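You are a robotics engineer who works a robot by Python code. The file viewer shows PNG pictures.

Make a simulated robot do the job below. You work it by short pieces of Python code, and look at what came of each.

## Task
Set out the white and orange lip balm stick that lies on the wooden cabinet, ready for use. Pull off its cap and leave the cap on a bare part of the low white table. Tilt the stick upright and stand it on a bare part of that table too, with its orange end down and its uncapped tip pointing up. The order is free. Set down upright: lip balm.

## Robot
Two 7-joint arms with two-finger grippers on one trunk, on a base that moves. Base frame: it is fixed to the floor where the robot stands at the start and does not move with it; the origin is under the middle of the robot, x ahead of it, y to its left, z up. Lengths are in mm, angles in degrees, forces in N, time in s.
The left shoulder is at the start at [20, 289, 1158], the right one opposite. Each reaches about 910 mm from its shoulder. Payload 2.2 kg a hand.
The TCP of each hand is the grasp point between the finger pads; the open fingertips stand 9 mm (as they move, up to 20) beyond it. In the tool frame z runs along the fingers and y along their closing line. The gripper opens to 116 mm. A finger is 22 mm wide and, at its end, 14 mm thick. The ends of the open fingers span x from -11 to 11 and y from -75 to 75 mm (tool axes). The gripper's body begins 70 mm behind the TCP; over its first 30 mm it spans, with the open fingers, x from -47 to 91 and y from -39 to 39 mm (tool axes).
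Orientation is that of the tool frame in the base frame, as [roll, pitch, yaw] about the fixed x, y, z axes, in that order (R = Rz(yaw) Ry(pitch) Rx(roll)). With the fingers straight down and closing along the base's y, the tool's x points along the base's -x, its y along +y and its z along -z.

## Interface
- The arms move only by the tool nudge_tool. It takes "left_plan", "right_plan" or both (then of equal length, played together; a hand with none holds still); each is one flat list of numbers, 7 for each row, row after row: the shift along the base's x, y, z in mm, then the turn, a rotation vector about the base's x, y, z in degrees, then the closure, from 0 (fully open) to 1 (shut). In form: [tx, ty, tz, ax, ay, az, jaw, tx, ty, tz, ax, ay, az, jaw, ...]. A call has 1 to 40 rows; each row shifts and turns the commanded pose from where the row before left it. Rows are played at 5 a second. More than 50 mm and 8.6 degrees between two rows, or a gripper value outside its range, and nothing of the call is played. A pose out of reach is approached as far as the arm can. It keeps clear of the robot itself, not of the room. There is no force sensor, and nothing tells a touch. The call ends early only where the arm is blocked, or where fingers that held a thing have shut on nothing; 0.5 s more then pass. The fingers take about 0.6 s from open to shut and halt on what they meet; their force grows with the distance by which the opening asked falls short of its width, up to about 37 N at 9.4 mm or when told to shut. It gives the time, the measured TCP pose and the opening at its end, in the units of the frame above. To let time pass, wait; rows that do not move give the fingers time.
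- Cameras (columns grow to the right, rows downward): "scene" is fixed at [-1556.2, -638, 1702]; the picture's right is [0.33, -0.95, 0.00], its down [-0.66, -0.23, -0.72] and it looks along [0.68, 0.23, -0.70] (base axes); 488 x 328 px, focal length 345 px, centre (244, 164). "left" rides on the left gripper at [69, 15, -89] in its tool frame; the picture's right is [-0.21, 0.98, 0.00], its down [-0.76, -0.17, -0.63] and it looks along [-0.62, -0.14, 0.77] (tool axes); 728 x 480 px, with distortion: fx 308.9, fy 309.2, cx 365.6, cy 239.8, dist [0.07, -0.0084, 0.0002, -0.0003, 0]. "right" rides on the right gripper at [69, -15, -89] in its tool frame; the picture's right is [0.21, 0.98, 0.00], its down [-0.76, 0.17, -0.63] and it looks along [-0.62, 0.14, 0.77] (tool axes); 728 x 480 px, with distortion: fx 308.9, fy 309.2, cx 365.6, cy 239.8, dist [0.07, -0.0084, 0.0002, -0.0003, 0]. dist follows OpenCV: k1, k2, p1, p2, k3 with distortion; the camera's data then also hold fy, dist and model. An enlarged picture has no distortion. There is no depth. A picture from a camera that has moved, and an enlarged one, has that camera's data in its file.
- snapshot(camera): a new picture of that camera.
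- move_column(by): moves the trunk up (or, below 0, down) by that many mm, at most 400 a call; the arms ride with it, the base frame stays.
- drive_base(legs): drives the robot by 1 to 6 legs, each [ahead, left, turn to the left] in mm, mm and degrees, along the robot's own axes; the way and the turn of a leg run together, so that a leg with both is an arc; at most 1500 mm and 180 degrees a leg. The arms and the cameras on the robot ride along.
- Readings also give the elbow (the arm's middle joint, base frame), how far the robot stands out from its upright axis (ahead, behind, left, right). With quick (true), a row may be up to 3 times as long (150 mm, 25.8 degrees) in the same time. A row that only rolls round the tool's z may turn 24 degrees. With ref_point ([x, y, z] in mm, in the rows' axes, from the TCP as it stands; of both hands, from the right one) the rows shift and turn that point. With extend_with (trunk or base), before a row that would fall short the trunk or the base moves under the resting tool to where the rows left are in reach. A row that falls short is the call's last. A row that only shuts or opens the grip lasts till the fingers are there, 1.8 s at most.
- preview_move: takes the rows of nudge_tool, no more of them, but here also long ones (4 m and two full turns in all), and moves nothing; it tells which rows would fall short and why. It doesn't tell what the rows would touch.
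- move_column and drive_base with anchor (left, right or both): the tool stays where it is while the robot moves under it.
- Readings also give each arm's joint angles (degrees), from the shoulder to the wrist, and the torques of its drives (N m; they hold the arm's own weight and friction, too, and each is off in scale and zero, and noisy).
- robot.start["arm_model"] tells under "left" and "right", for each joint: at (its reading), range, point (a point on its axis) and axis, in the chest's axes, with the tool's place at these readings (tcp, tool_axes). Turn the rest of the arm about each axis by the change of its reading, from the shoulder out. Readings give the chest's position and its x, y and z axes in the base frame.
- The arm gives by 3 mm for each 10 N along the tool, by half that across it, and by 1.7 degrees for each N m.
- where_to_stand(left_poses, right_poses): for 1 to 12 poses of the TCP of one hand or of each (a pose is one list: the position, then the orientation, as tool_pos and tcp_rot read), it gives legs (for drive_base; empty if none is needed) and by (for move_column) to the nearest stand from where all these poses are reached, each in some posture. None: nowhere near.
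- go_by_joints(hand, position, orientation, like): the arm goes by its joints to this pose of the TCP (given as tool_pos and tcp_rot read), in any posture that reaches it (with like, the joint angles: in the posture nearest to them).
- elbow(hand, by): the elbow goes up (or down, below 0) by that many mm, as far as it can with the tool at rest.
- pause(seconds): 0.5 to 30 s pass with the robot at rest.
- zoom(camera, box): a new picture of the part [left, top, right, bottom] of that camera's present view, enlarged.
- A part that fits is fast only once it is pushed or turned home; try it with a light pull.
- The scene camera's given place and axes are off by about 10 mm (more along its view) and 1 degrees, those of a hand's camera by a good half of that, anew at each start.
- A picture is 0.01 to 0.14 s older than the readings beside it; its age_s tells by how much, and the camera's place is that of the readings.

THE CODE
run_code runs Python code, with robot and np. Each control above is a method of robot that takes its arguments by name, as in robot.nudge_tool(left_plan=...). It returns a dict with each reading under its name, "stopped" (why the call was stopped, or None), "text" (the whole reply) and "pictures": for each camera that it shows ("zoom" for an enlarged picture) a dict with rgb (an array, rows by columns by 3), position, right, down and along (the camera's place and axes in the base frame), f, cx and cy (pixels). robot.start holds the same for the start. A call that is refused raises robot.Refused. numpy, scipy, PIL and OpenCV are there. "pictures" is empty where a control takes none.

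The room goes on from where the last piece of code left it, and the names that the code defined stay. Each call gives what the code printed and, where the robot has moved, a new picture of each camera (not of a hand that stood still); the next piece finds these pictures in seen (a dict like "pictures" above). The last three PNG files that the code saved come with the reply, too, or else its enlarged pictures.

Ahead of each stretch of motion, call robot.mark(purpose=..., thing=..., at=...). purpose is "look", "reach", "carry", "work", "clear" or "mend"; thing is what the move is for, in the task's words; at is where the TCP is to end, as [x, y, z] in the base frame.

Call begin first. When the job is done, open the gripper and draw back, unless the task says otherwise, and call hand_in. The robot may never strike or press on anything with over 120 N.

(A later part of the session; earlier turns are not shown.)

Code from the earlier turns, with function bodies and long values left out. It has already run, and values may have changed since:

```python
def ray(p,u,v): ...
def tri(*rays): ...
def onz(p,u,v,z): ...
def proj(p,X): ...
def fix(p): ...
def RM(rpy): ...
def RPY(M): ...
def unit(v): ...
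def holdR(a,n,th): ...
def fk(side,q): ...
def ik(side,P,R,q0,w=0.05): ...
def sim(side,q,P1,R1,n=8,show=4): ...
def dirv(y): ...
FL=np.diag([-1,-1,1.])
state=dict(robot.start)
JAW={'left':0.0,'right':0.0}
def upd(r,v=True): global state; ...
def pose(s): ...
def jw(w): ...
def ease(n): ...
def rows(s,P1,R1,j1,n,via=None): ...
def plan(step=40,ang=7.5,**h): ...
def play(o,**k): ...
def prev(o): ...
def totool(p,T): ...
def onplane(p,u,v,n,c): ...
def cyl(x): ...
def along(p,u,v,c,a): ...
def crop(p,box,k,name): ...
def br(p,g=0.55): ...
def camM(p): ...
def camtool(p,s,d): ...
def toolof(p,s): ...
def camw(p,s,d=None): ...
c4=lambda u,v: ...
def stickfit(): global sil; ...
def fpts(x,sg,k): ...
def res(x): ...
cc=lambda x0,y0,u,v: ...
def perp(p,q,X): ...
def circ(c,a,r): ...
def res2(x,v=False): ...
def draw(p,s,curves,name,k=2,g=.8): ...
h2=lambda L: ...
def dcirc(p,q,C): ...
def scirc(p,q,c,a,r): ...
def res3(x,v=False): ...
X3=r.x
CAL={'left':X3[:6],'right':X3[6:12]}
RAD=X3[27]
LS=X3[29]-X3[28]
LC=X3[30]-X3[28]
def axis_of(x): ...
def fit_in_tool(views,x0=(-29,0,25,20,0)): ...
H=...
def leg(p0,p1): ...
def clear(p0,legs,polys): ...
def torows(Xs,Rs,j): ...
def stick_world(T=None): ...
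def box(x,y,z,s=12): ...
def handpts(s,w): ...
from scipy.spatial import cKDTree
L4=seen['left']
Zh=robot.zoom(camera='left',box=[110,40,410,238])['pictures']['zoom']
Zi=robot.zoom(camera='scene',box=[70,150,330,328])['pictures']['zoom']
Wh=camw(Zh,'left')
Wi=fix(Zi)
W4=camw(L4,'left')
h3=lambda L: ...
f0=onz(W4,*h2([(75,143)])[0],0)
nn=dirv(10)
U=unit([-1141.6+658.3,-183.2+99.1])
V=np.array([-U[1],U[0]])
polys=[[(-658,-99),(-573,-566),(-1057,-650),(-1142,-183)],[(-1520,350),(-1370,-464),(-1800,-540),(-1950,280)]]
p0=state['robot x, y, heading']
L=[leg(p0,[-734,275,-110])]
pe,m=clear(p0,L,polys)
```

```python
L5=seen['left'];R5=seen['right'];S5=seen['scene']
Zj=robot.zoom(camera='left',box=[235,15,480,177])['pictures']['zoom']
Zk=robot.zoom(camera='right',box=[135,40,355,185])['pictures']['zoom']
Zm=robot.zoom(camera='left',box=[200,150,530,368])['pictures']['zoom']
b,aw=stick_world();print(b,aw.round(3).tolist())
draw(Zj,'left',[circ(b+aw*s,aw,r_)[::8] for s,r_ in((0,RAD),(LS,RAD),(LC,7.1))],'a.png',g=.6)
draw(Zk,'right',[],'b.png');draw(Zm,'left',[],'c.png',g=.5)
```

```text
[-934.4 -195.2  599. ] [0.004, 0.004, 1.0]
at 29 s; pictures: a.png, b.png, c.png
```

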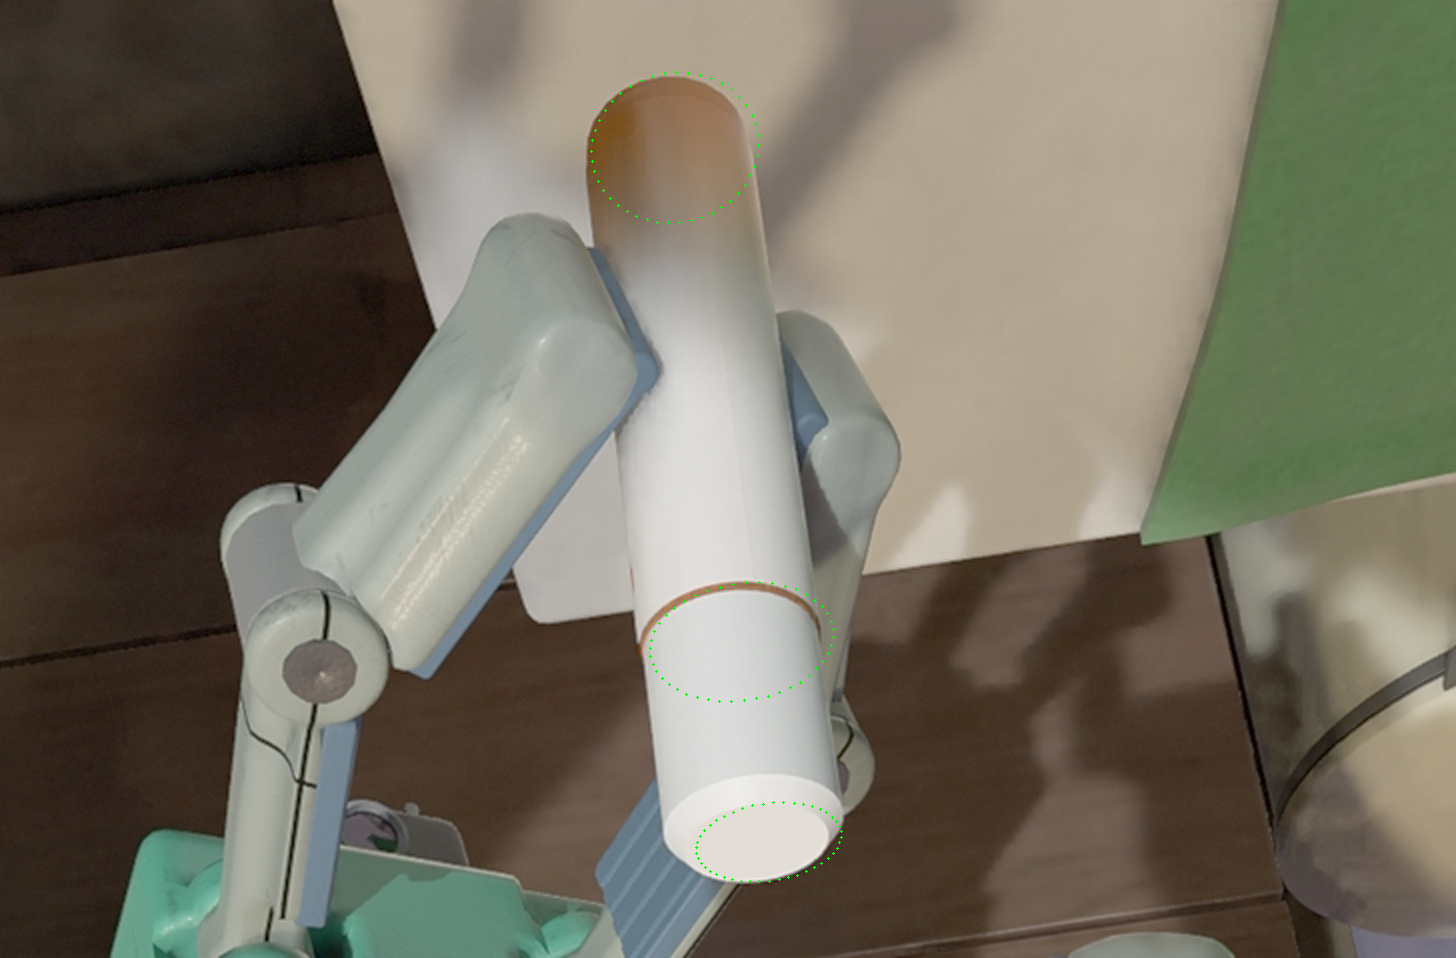

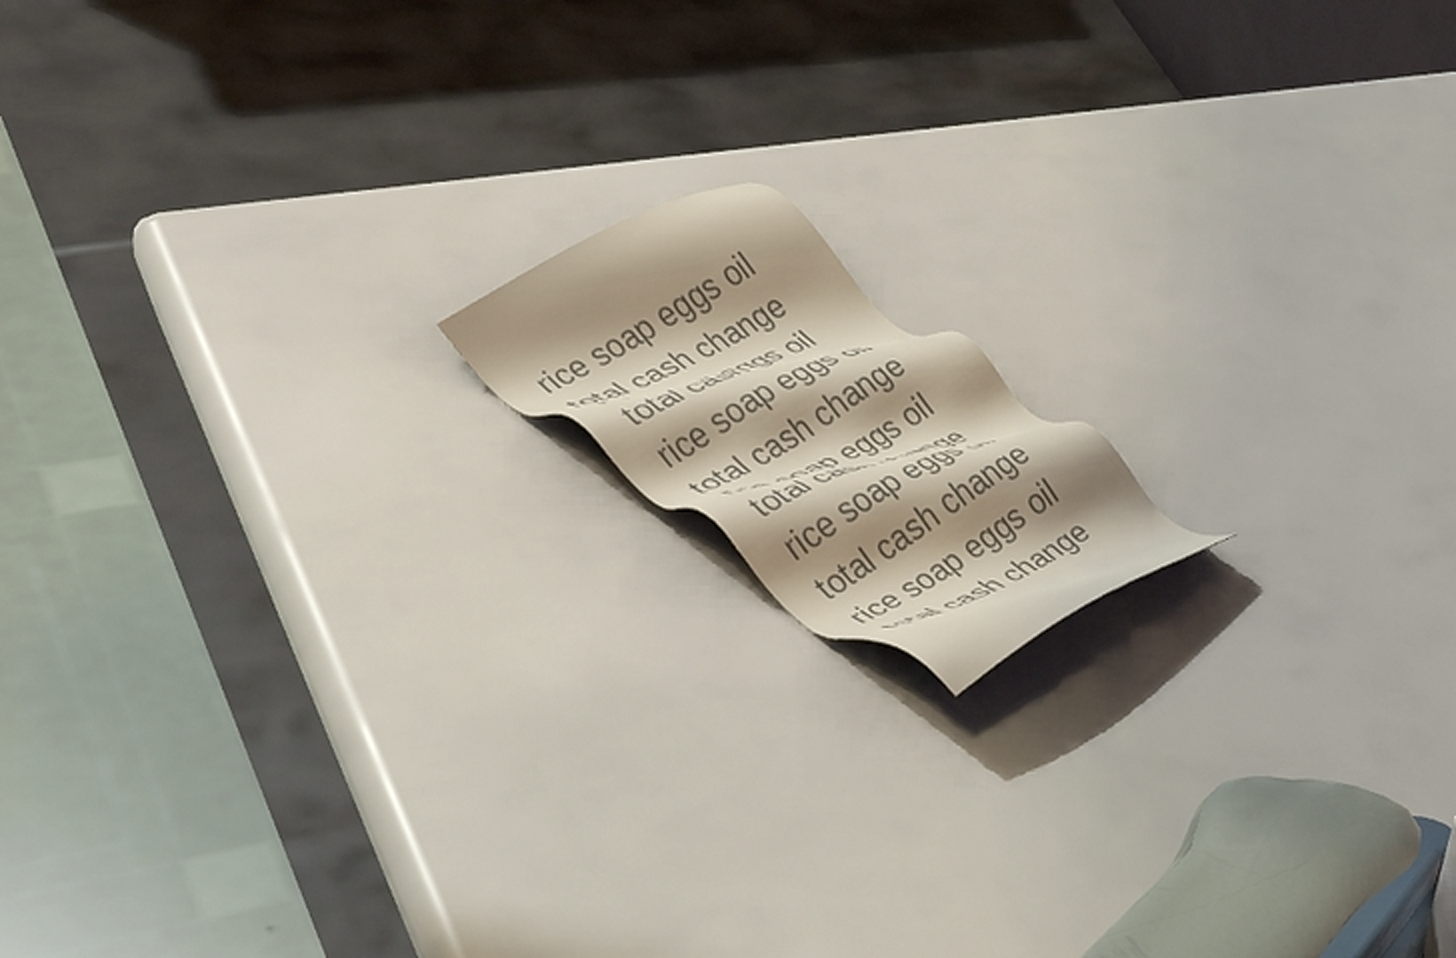

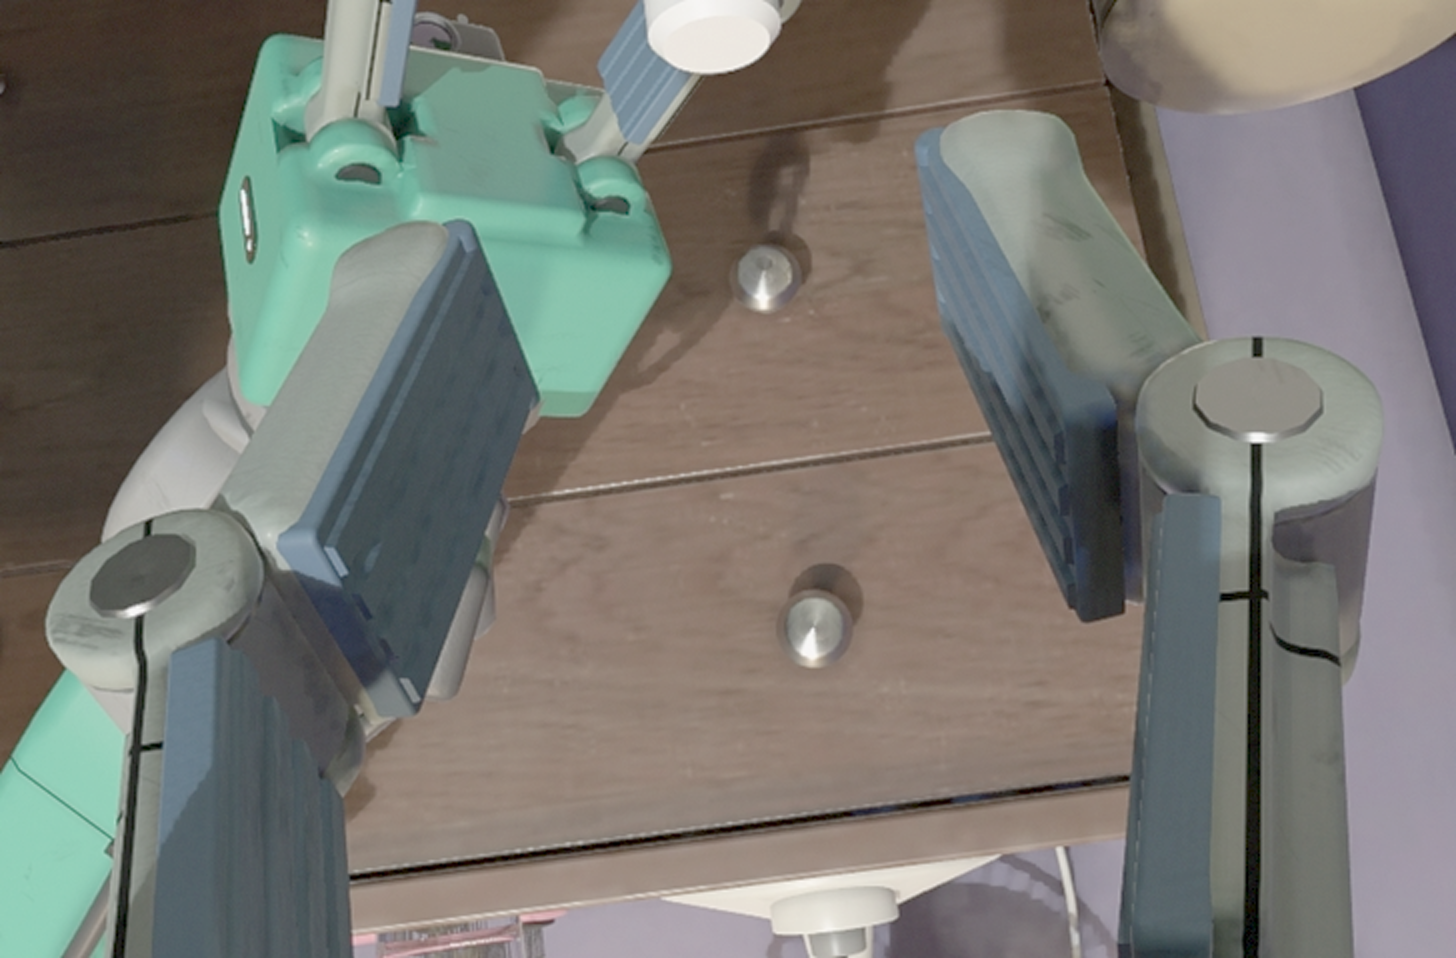

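```python
HL=fit_in_tool([(camtool(Zj,'left',CAL['left']),h2([(587,165),(618,460),(640,655),(664,825),(747,135),(772,290),(820,620),(843,800)]),
 [(LS,RAD,h2([(648,628),(690,595),(740,585),(790,598),(815,622)])),(LC,X3[31],h2([(684,850),(715,815),(775,802),(828,830),(800,871),(740,883)])),(1,RAD,h2([(605,105),(670,76),(730,100)]))])],x0=(45,0,140,125,0))
tl,Rl_=pose('left');bl=tl+Rl_@HL[:3];al=Rl_@axis_of(HL);print(bl+al*(LS+10),b+aw*(LS+10),al.round(3).tolist())
nL=unit(Rl_[:,2]-(Rl_[:,2]@aw)*aw)
Pc=0.7*(bl+al*(LS+10))+0.3*(b+aw*(LS+10))+aw*14.7-nL*6.3;print(Pc)
tr,Rr_=pose('right');print('gap',cKDTree(handpts('right',18)@Rr_.T+tr).query(handpts('left',41)@Rl_.T+Pc)[0].min())
o=plan(step=18,left=(Pc,None,jw(34)))
if prev(o).startswith('every'):
    robot.mark(purpose='reach',thing='cap',at=Pc.tolist());play(o)
```

```text
orange end, tilt, side [ 47.4  -0.5 149.4 125.8  -0.4] res 0.42
[-936.8 -193.8  670.6] [-934.1 -194.9  673.7] [-0.016, 0.004, 1.0]
[-929.8 -192.3  686.2]
gap 12.995627983343315
every row is in reach
{'stopped': None, 't': 30.2, 'left_tool_pos': [-929.6, -193.9, 686.2], 'left_tcp_rot': [179.9, 35.1, 15.7], 'left_width': 32.9, 'left_joint angles': [122.0, 10.2, 51.0, 106.2, 86.3, 23.7, -134.0], 'left_joint torques': [24.13, 4.01, 8.69, -4.75, -0.38, -0.74, -0.03], 'left_elbow': [-532.6, -154.9, 1045.5], 'right_tool_pos': [-947.5, -188.8, 634.4], 'right_tcp_rot': [179.6, -70.4, -24.3], 'right_width': 15.4, 'right_joint angles': [100.1, 34.4, 49.0, 101.0, -142.9, 25.1, -135.4], 'right_joint torques': [18.8, -0.17, 7.81, -0.85, 0.54, 0.88, 0.19], 'right_elbow': [-1289.3, 112.4, 902.6], "left joints allow a turn about the tool's z of": [30.0, -320.0], 'trunk travel left (down, up)': [-12.0, 478.0], 'robot x, y, heading': [-730.0, 274.1, -109.0], 'stands out':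 [549.0, 302.0, 398.0, 559.0], 'chest position': [-734.0, 270.2, 868.5]}
at 30 s; pictures: scene, left
```

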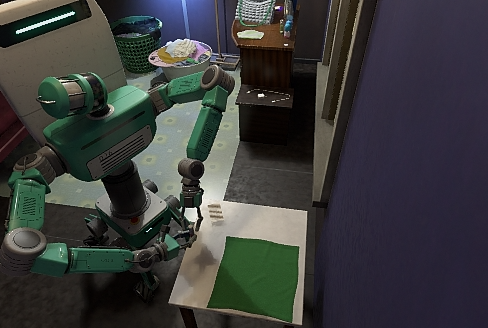

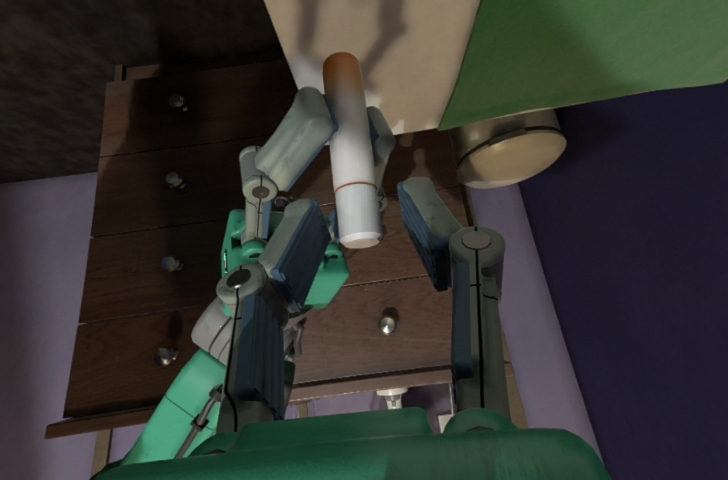

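```python
L6=seen['left']
Zn=robot.zoom(camera='left',box=[180,40,540,278])['pictures']['zoom']
Zo=robot.zoom(camera='right',box=[215,0,625,270])['pictures']['zoom']
draw(Zn,'left',[circ(b+aw*s,aw,r_)[::8] for s,r_ in((0,RAD),(LS,RAD),(LC,7.1))],'a.png',g=.6)
tl,Rl_=pose('left');draw(Zo,'right',[[tl+Rl_@[x,y,17] for x in(-10.8,10.8) for y in(-16.8,16.8)]],'b.png',g=.6)
```

```text
at 30 s; pictures: a.png, b.png
```

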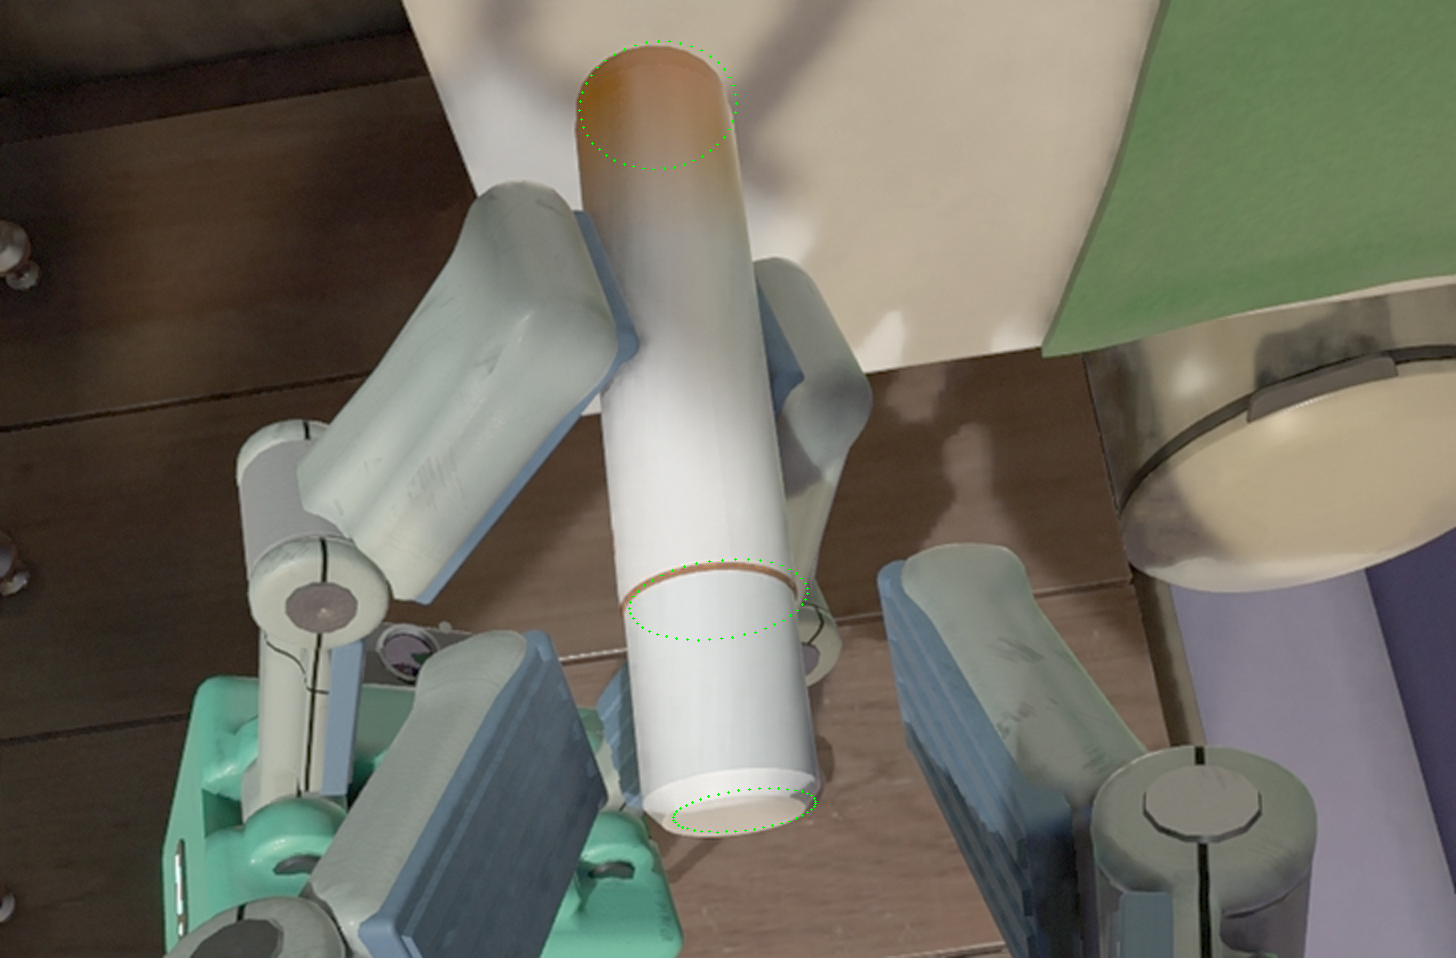

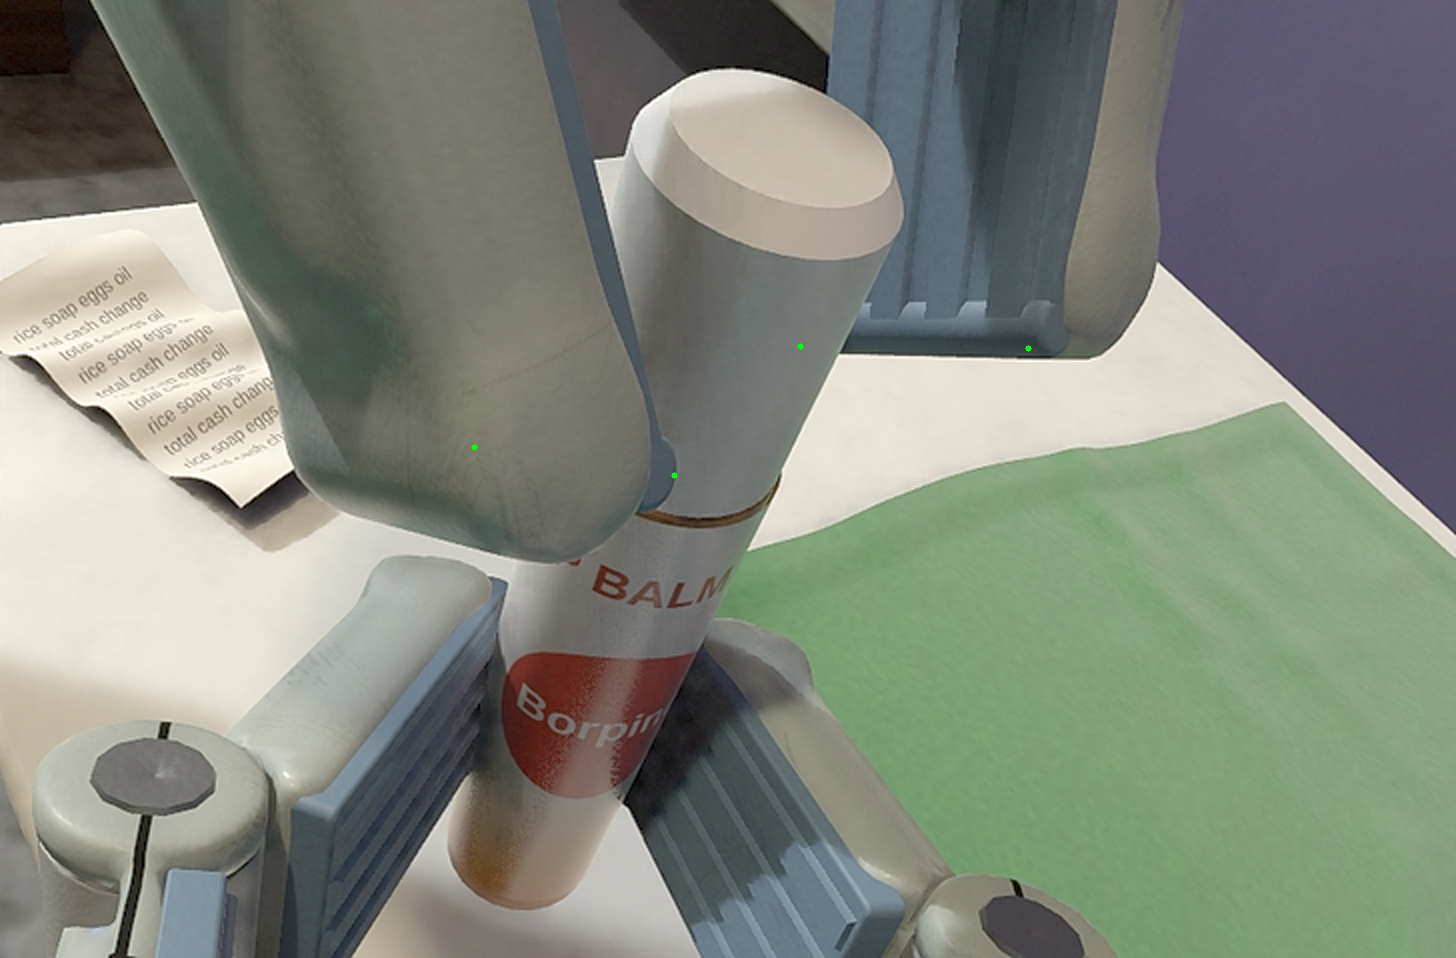

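```python
robot.mark(purpose='work',thing='cap',at=(Pc+aw*38).tolist())
play({'left':[[0,0,0,0,0,0,jw(22)],[0,0,0,0,0,0,1.0]]})
if 13<state['left_width']<19.5:
    play({'left':[[*(aw*d),0,0,0,1.0] for d in(1.5,2.5,3,3,4,5,6,7,6)]})
```

```text
{'stopped': None, 't': 31.4, 'left_tool_pos': [-930.4, -193.6, 687.2], 'left_tcp_rot': [-180.0, 34.8, 15.7], 'left_width': 16.0, 'left_joint angles': [122.0, 10.1, 51.1, 106.2, 86.8, 23.8, -134.4], 'left_joint torques': [24.57, 4.56, 8.46, -6.1, -0.42, -0.52, -0.08], 'left_elbow': [-532.6, -154.9, 1045.5], 'right_tool_pos': [-947.3, -189.4, 634.8], 'right_tcp_rot': [-179.9, -70.3, -24.6], 'right_width': 15.4, 'right_joint angles': [100.2, 34.3, 49.0, 100.9, -142.9, 25.1, -135.3], 'right_joint torques': [19.0, 0.09, 7.98, -0.49, 0.46, 0.92, 0.19], 'right_elbow': [-1289.2, 115.7, 904.8], "left joints allow a turn about the tool's z of": [30.0, -320.0], 'trunk travel left (down, up)': [-12.0, 478.0], 'robot x, y, heading': [-730.0, 274.1, -109.0], 'stands out': [549.0, 302.0, 398.0, 559.0], 'chest position': [-733.9, 270.3, 868.5]}
{'stopped': 'stopped in row 9 (left hand): the held thing left the tool; the commanded pose is now the measured one', 't': 33.5, 'left_tool_pos': [-928.5, -193.6, 723.9], 'left_tcp_rot': [-180.0, 34.8, 15.7], 'left_width': 0.0, 'left_joint angles': [124.4, 12.2, 54.5, 106.1, 94.8, 27.4, -141.6], 'left_joint torques': [23.53, 4.6, 9.59, -6.54, -0.21, -0.67, -0.05], 'left_elbow': [-518.1, -148.6, 1059.2], 'right_tool_pos': [-947.4, -189.2, 634.9], 'right_tcp_rot': [179.7, -70.4, -24.4], 'right_width': 15.4, 'right_joint angles': [100.1, 34.4, 49.0, 101.0, -142.9, 25.1, -135.4], 'right_joint torques': [18.92, 0.16, 7.71, -1.14, 0.53, 0.74, 0.19], 'right_elbow': [-1287.1, 112.9, 905.8], "left joints allow a turn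 about the tool's z of": [30.0, -360.0], 'trunk travel left (down, up)': [-12.0, 478.0], 'robot x, y, heading': [-730.0, 274.1, -109.0], 'stands out': [549.0, 302.0, 410.0, 559.0], 'chest position': [-733.9, 270.3, 868.6], 'stopped in row 9 (left hand)': 'the held thing left the tool; the commanded pose is now the measured one'}
at 33 s; pictures: scene, left
```

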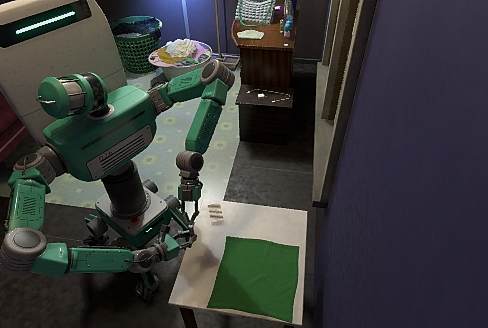

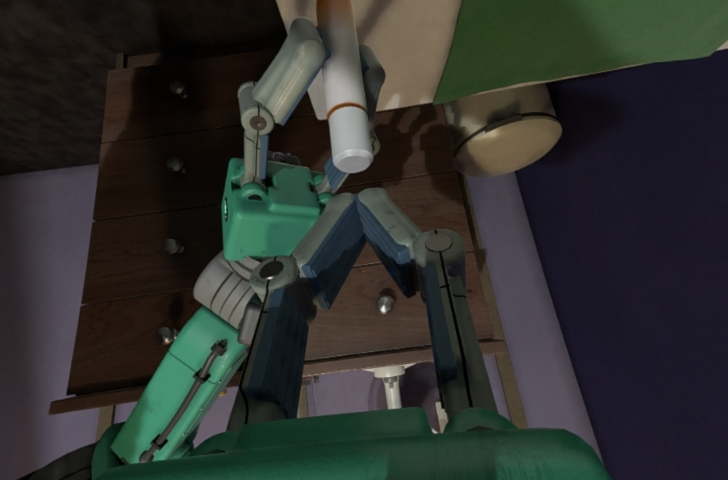

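```python
L7=seen['left']
Zp=robot.zoom(camera='left',box=[200,0,500,198])['pictures']['zoom']
Zq=robot.zoom(camera='right',box=[215,0,625,270])['pictures']['zoom']
b,aw=stick_world()
draw(Zp,'left',[circ(b+aw*s,aw,r_)[::8] for s,r_ in((0,RAD),(LS,RAD),(LC,7.1))],'a.png',g=.6)
draw(camtool(Zq,'right',CAL['right']),None,[circ(H[:3]+axis_of(H)*s,axis_of(H),r_)[::8] for s,r_ in((0,RAD),(LS,RAD),(LC,7.1))],'b.png',g=.6)
```

```text
at 33 s; pictures: a.png, b.png
```

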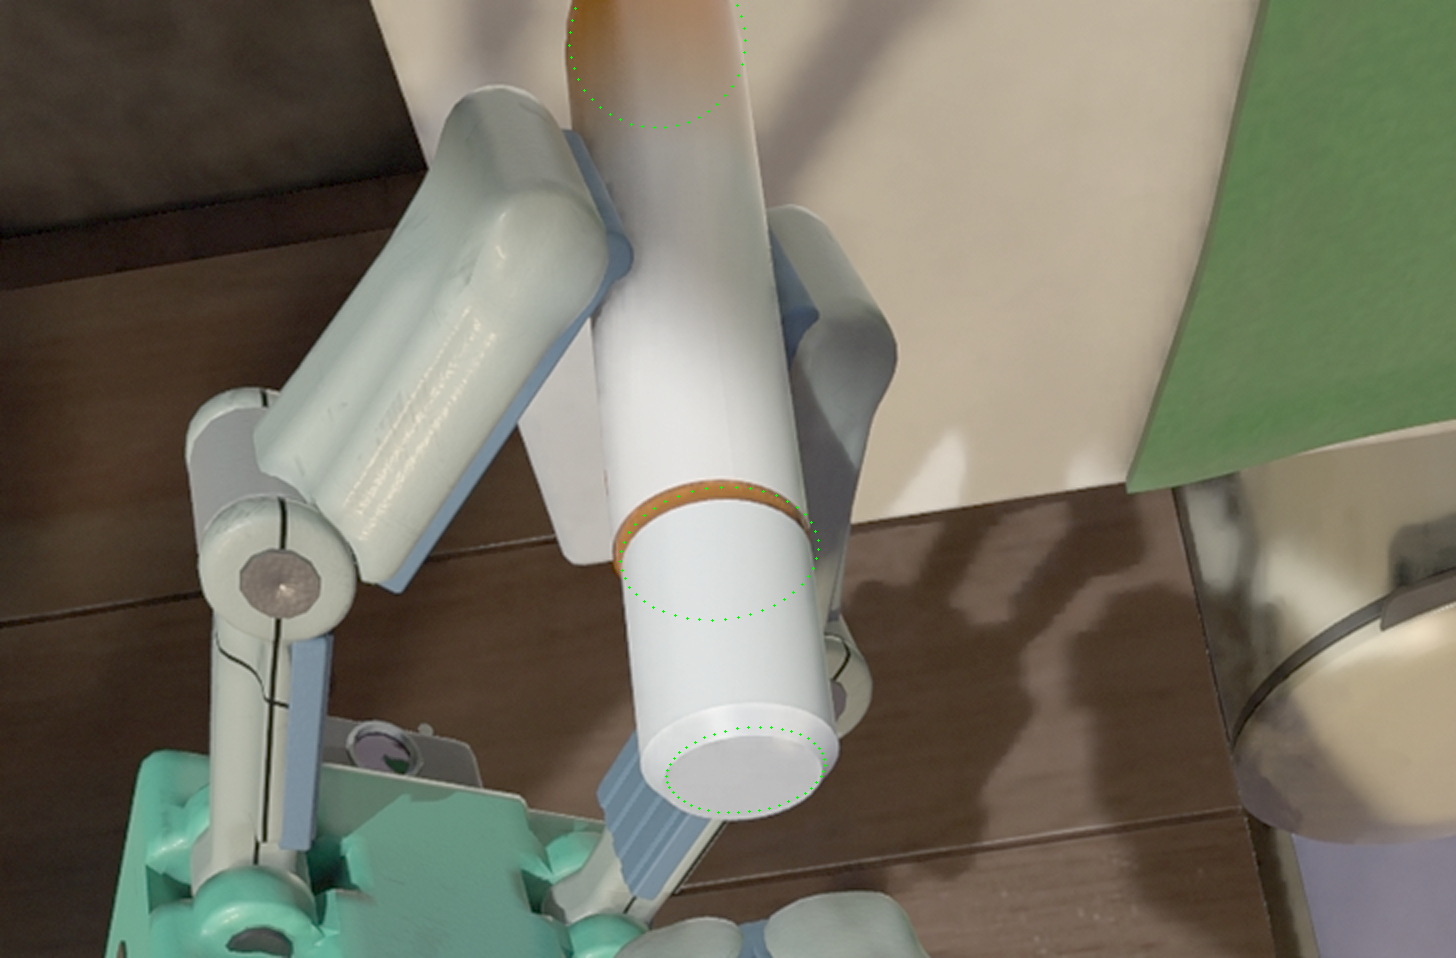

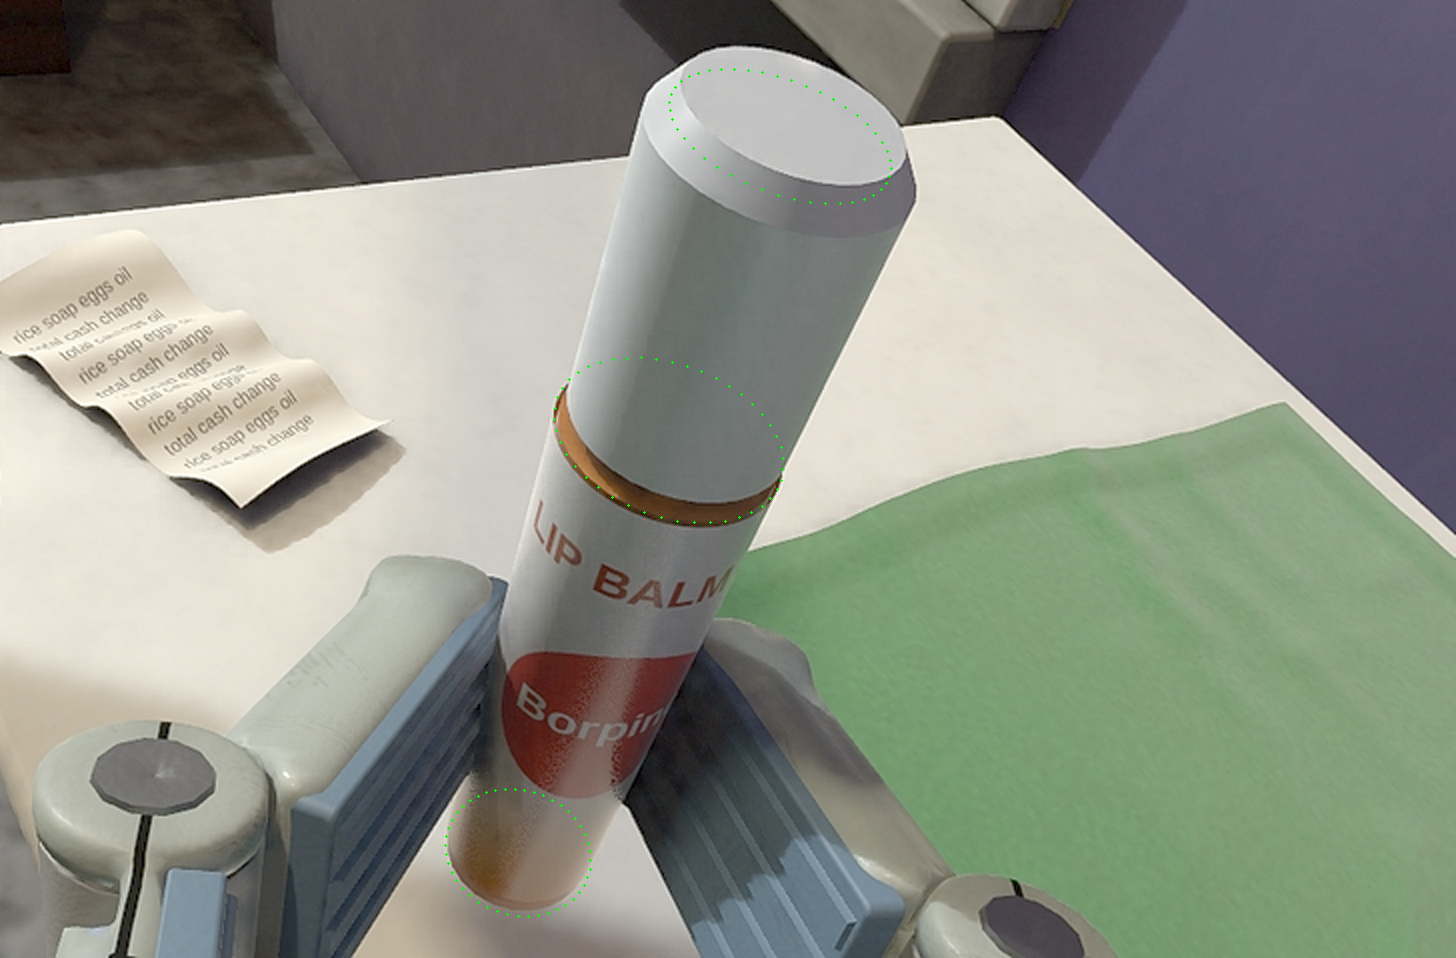

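```python
CA=np.array(state['chest axes']).T;C=np.array(state['chest position'])
def simw(s,q,P,R,**k): return sim(s,q,CA.T@(np.array(P)-C),CA.T@R,**k)
b,aw=stick_world();tl,Rl_=pose('left');tr,Rr_=pose('right')
for yaw in(-164,-172,-180):
  for pit in(20,):
    R2_=holdR(aw,unit(dirv(yaw)-(dirv(yaw)@aw)*aw),pit)@FL
    P2=b+aw*(LS+1.6+14)-R2_[:,2]*13.5
    print(yaw,pit,P2,'gap',cKDTree(handpts('right',18)@Rr_.T+tr).query(handpts('left',34)@R2_.T+P2)[0].min())
    q=simw('left',state['left_joint angles'],P2,R2_,n=6,show=3)
    q=simw('left',q,P2+[0,0,38],R2_,n=2,show=2)
    q=simw('left',q,[-665,-325,517],R2_,n=6,show=3)
```

```text
-164 20 [-921.8 -191.7  683.8] gap 14.97453433847857
   3 [ 105.4   25.1   66.5  114.9   44.3   31.4 -112.9] 0.0 elbow [348.6 416.8  81.1] wrist [403.1 104.8 -35.6]
   6 [  81.    33.2   80.6  117.6    9.2   32.1 -104.9] 0.0 elbow [333.1 461.6 -53.2] wrist [ 385.9  133.7 -113.1]
   2 [  86.8   33.4   80.4  119.4   15.1   32.9 -105.2] 0.0 elbow [336.1 463.1 -20.9] wrist [385.7 133.7 -75.1]
   3 [  72.3   52.4   81.3  114.9    2.1   11.5 -108.8] 0.0 elbow [249.7 558.  -77.3] wrist [ 406.9  276.7 -177.6]
   6 [  52.4   60.3   94.2   95.8   -0.6  -14.9 -118.1] 0.0 elbow [ 182.2  589.1 -122.8] wrist [ 428.2  419.7 -280.1]
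-172 20 [-921.4 -193.5  683.8] gap 16.03319071113167
   3 [ 106.2   25.6   65.2  113.4   49.4   25.9 -119.8] 0.0 elbow [346.4 420.   84.9] wrist [414.7 112.2 -35.5]
   6 [  81.1   34.7   81.4  114.1   19.8   20.4 -117.8] 0.0 elbow [328.5 470.2 -51.6] wrist [ 410.7  148.7 -112.9]
   2 [  87.3   35.    80.2  115.9   24.9   21.  -117.3] 0.0 elbow [331.4 471.8 -17.7] wrist [410.5 148.7 -74.9]
   3 [  78.5   51.7   74.8  110.3   17.7   -0.4 -123.9] 0.0 elbow [259.1 555.1 -55.9] wrist [ 431.   291.3 -177.4]
   6 [  69.1   57.8   72.8   90.3   14.6  -26.  -129.6] 0.0 elbow [218.  580.3 -85.1] wrist [ 451.5  433.8 -279.9]
-180 20 [-921.3 -195.2  683.9] gap 18.265399154689614
   3 [ 108.    25.4   62.7  111.6   56.6   19.9 -127.9] 0.0 elbow [344.3 419.3  94. ] wrist [426.8 118.7 -35.4]
   6 [  86.3   34.4   75.9  109.7   36.     7.9 -133.1] 0.0 elbow [332.5 469.  -26. ] wrist [ 437.3  160.1 -112.7]
   2 [  92.9   34.5   73.9  111.4   39.9    8.  -131.4] 0.0 elbow [333.  469.9   9.7] wrist [437.1 160.1 -74.7]
   3 [  90.7   47.4   59.3  105.1   32.6  -13.8 -135.6] 0.0 elbow [282.3 538.2 -10.4] wrist [ 456.8  302.3 -177.2]
   6 [  82.8   51.4   52.1   84.2   26.4  -38.4 -137.2] 0.0 elbow [258.5 557.1 -47.9] wrist [ 476.5  444.5 -279.7]
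at 33 s; pictures: none, as the robot has not moved
```

```python
nL=unit(dirv(-165)-(dirv(-165)@aw)*aw);R2_=holdR(aw,nL,20)@FL
P2=b+aw*(LS+1.6+14)-R2_[:,2]*12.5-R2_[:,1]*0.6
o=plan(step=14,ang=5.5,left=(P2,R2_,jw(36),P2-nL*40+aw*32));print(len(o['left']))
o['left'][:,6]=jw(36)
if prev(o).startswith('every'):
    robot.mark(purpose='mend',thing='cap',at=P2.tolist());play(o)
Zr2=robot.zoom(camera='left',box=[180,90,540,328])['pictures']['zoom']
Zs2=robot.zoom(camera='right',box=[215,0,625,270])['pictures']['zoom']
draw(Zr2,'left',[circ(b+aw*s,aw,r_)[::8] for s,r_ in((0,RAD),(LS,RAD),(LC+1.2,7.1))],'a.png',g=.6)
tl,Rl_=pose('left');draw(Zs2,'right',[[tl+Rl_@[x,y,17] for x in(-10.8,10.8) for y in(-17.8,17.8)]],'b.png',g=.6)
print(P2,Rl_.T@(b+aw*(LS+15.6)-tl))
```

```text
9
every row is in reach
{'stopped': None, 't': 35.7, 'left_tool_pos': [-925.7, -191.6, 683.1], 'left_tcp_rot': [179.7, 70.5, 14.9], 'left_width': 34.6, 'left_joint angles': [85.2, 32.0, 76.1, 117.7, 5.5, 31.4, -98.3], 'left_joint torques': [23.51, 2.79, 11.81, 0.09, -0.7, -0.45, -0.05], 'left_elbow': [-415.5, -201.5, 832.5], 'right_tool_pos': [-947.1, -189.3, 635.0], 'right_tcp_rot': [179.7, -70.4, -24.3], 'right_width': 15.4, 'right_joint angles': [100.1, 34.4, 49.0, 101.0, -142.9, 25.1, -135.4], 'right_joint torques': [18.82, 0.36, 8.4, -1.24, 0.58, 0.81, 0.14], 'right_elbow': [-1287.1, 112.9, 905.8], "left joints allow a turn about the tool's z of": [180.0, -360.0], 'trunk travel left (down, up)': [-12.0, 478.0], 'robot x, y, heading': [-730.0, 274.1, -109.0], 'stands out': [549.0, 302.0, 526.0, 558.0], 'chest position': [-733.3, 270.0, 868.6]}
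[-922.8 -191.6  683.5] [0.6 1.3 9.7]
at 36 s; pictures: scene, left, a.png, b.png
```

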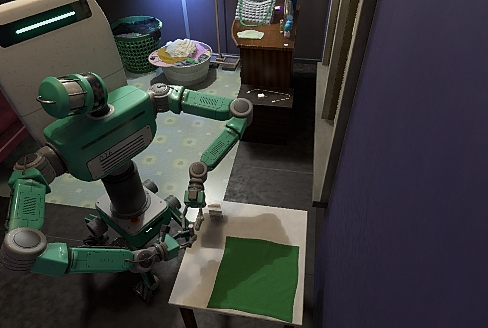

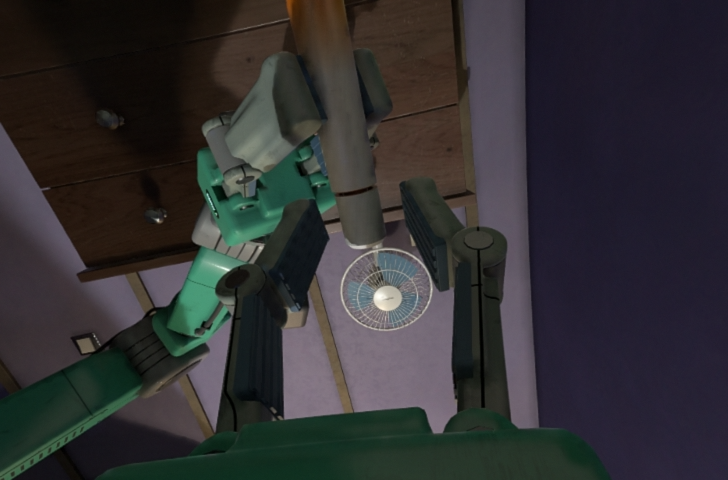

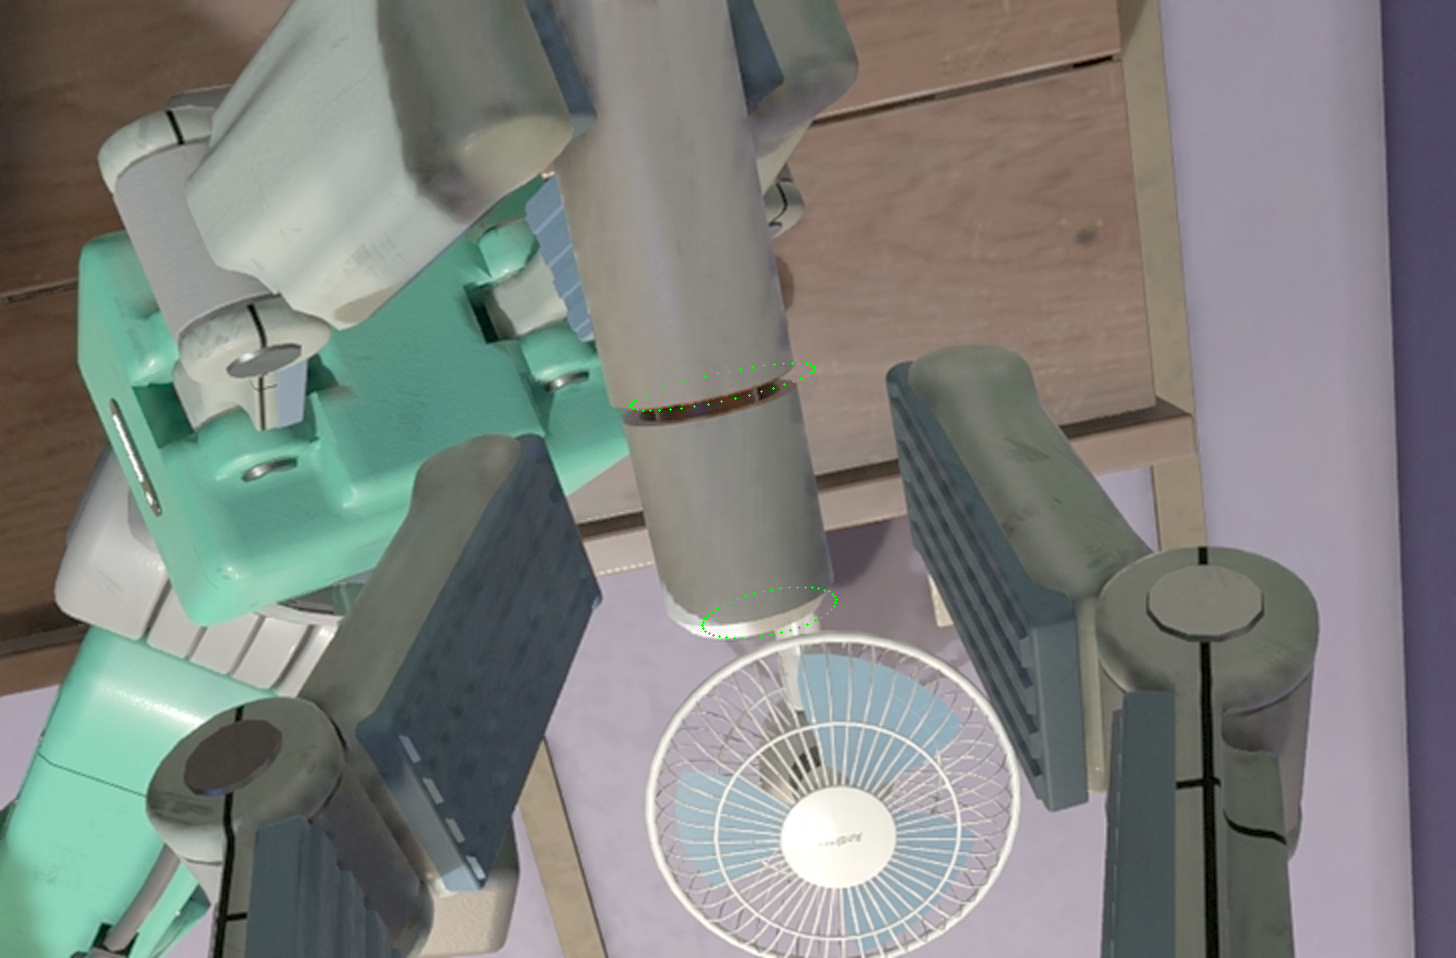

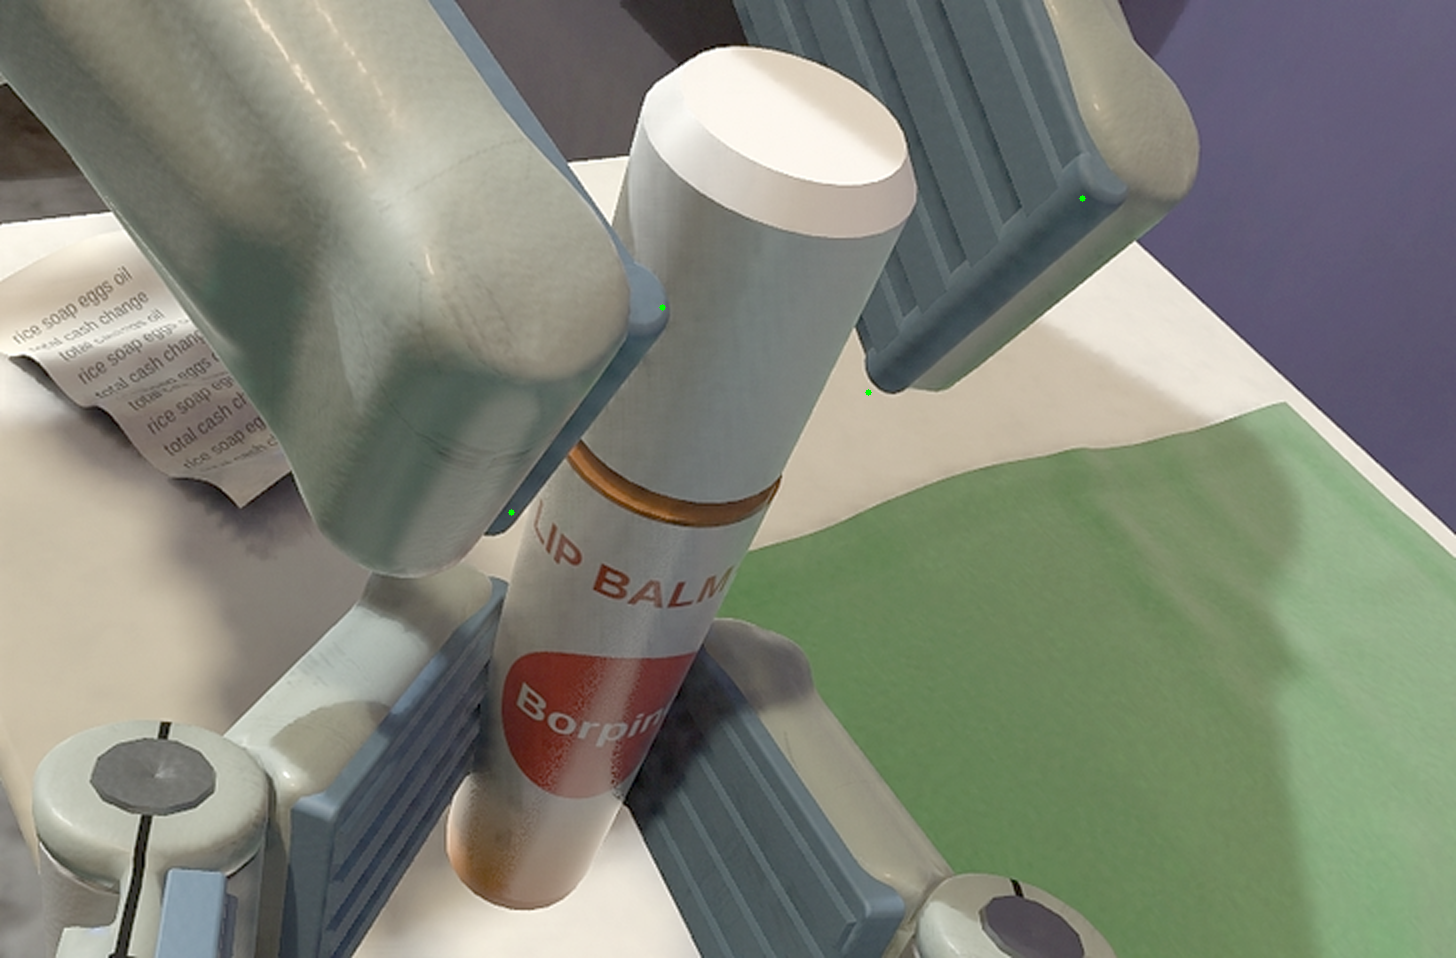

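```python
def show(tag=''):
    global Zl_,Zr_
    Zl_=robot.zoom(camera='left',box=[220,100,500,285])['pictures']['zoom']
    Zr_=robot.zoom(camera='right',box=[215,0,625,270])['pictures']['zoom']
    draw(Zl_,'left',[],'a.png',g=.5)
    draw(camtool(Zr_,'right',CAL['right']),None,[circ(H[:3]+axis_of(H)*s,axis_of(H),r_)[::8] for s,r_ in((0,RAD),(LS,RAD))],'b.png',g=.6)
robot.mark(purpose='mend',thing='cap',at=(P2+aw*8).tolist())
play({'left':[[*(aw*2.5),0,0,0,jw(28)],[0,0,0,0,0,0,jw(22)],[0,0,0,0,0,0,jw(14.5)]]})
if state['left_width']>14:
    play({'left':[[*(aw*d),0,0,0,JAW['left']] for d in(1.2,1.8,1.8,1.2)]})
show()
```

```text
{'stopped': None, 't': 37.0, 'left_tool_pos': [-924.6, -192.9, 685.7], 'left_tcp_rot': [180.0, 70.2, 15.2], 'left_width': 16.3, 'left_joint angles': [85.7, 32.0, 76.0, 117.8, 6.1, 31.4, -98.2], 'left_joint torques': [22.65, 1.58, 11.21, 0.22, -0.74, -0.31, 0.03], 'left_elbow': [-414.1, -202.8, 838.2], 'right_tool_pos': [-947.2, -189.2, 634.7], 'right_tcp_rot': [179.7, -70.4, -24.3], 'right_width': 15.4, 'right_joint angles': [100.1, 34.4, 49.0, 101.0, -142.9, 25.1, -135.5], 'right_joint torques': [19.21, -0.48, 8.43, -1.19, 0.63, 0.88, 0.13], 'right_elbow': [-1287.1, 112.9, 905.8], "left joints allow a turn about the tool's z of": [180.0, -360.0], 'trunk travel left (down, up)': [-12.0, 478.0], 'robot x, y, heading': [-730.0, 274.1, -109.0], 'stands out': [549.0, 302.0, 526.0, 559.0], 'chest position': [-733.3, 270.1, 868.5]}
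{'stopped': None, 't': 38.1, 'left_tool_pos': [-924.8, -191.2, 691.6], 'left_tcp_rot': [180.0, 70.2, 15.2], 'left_width': 16.3, 'left_joint angles': [86.8, 32.1, 75.8, 118.3, 6.9, 31.5, -98.1], 'left_joint torques': [24.29, 3.23, 11.99, -0.48, -0.65, -0.3, -0.01], 'left_elbow': [-412.5, -203.0, 844.7], 'right_tool_pos': [-947.1, -189.2, 634.9], 'right_tcp_rot': [179.5, -70.3, -24.2], 'right_width': 15.4, 'right_joint angles': [100.1, 34.4, 49.0, 101.0, -142.9, 25.1, -135.5], 'right_joint torques': [19.02, 0.37, 8.07, -0.86, 0.57, 0.72, 0.2], 'right_elbow': [-1287.1, 112.9, 905.8], "left joints allow a turn about the tool's z of": [180.0, -350.0], 'trunk travel left (down, up)': [-12.0, 478.0], 'robot x, y, heading': [-730.0, 274.1, -109.0], 'stands out': [549.0, 302.0, 527.0, 559.0], 'chest position': [-733.3, 270.1, 868.5]}
at 38 s; pictures: scene, left, a.png, b.png
```

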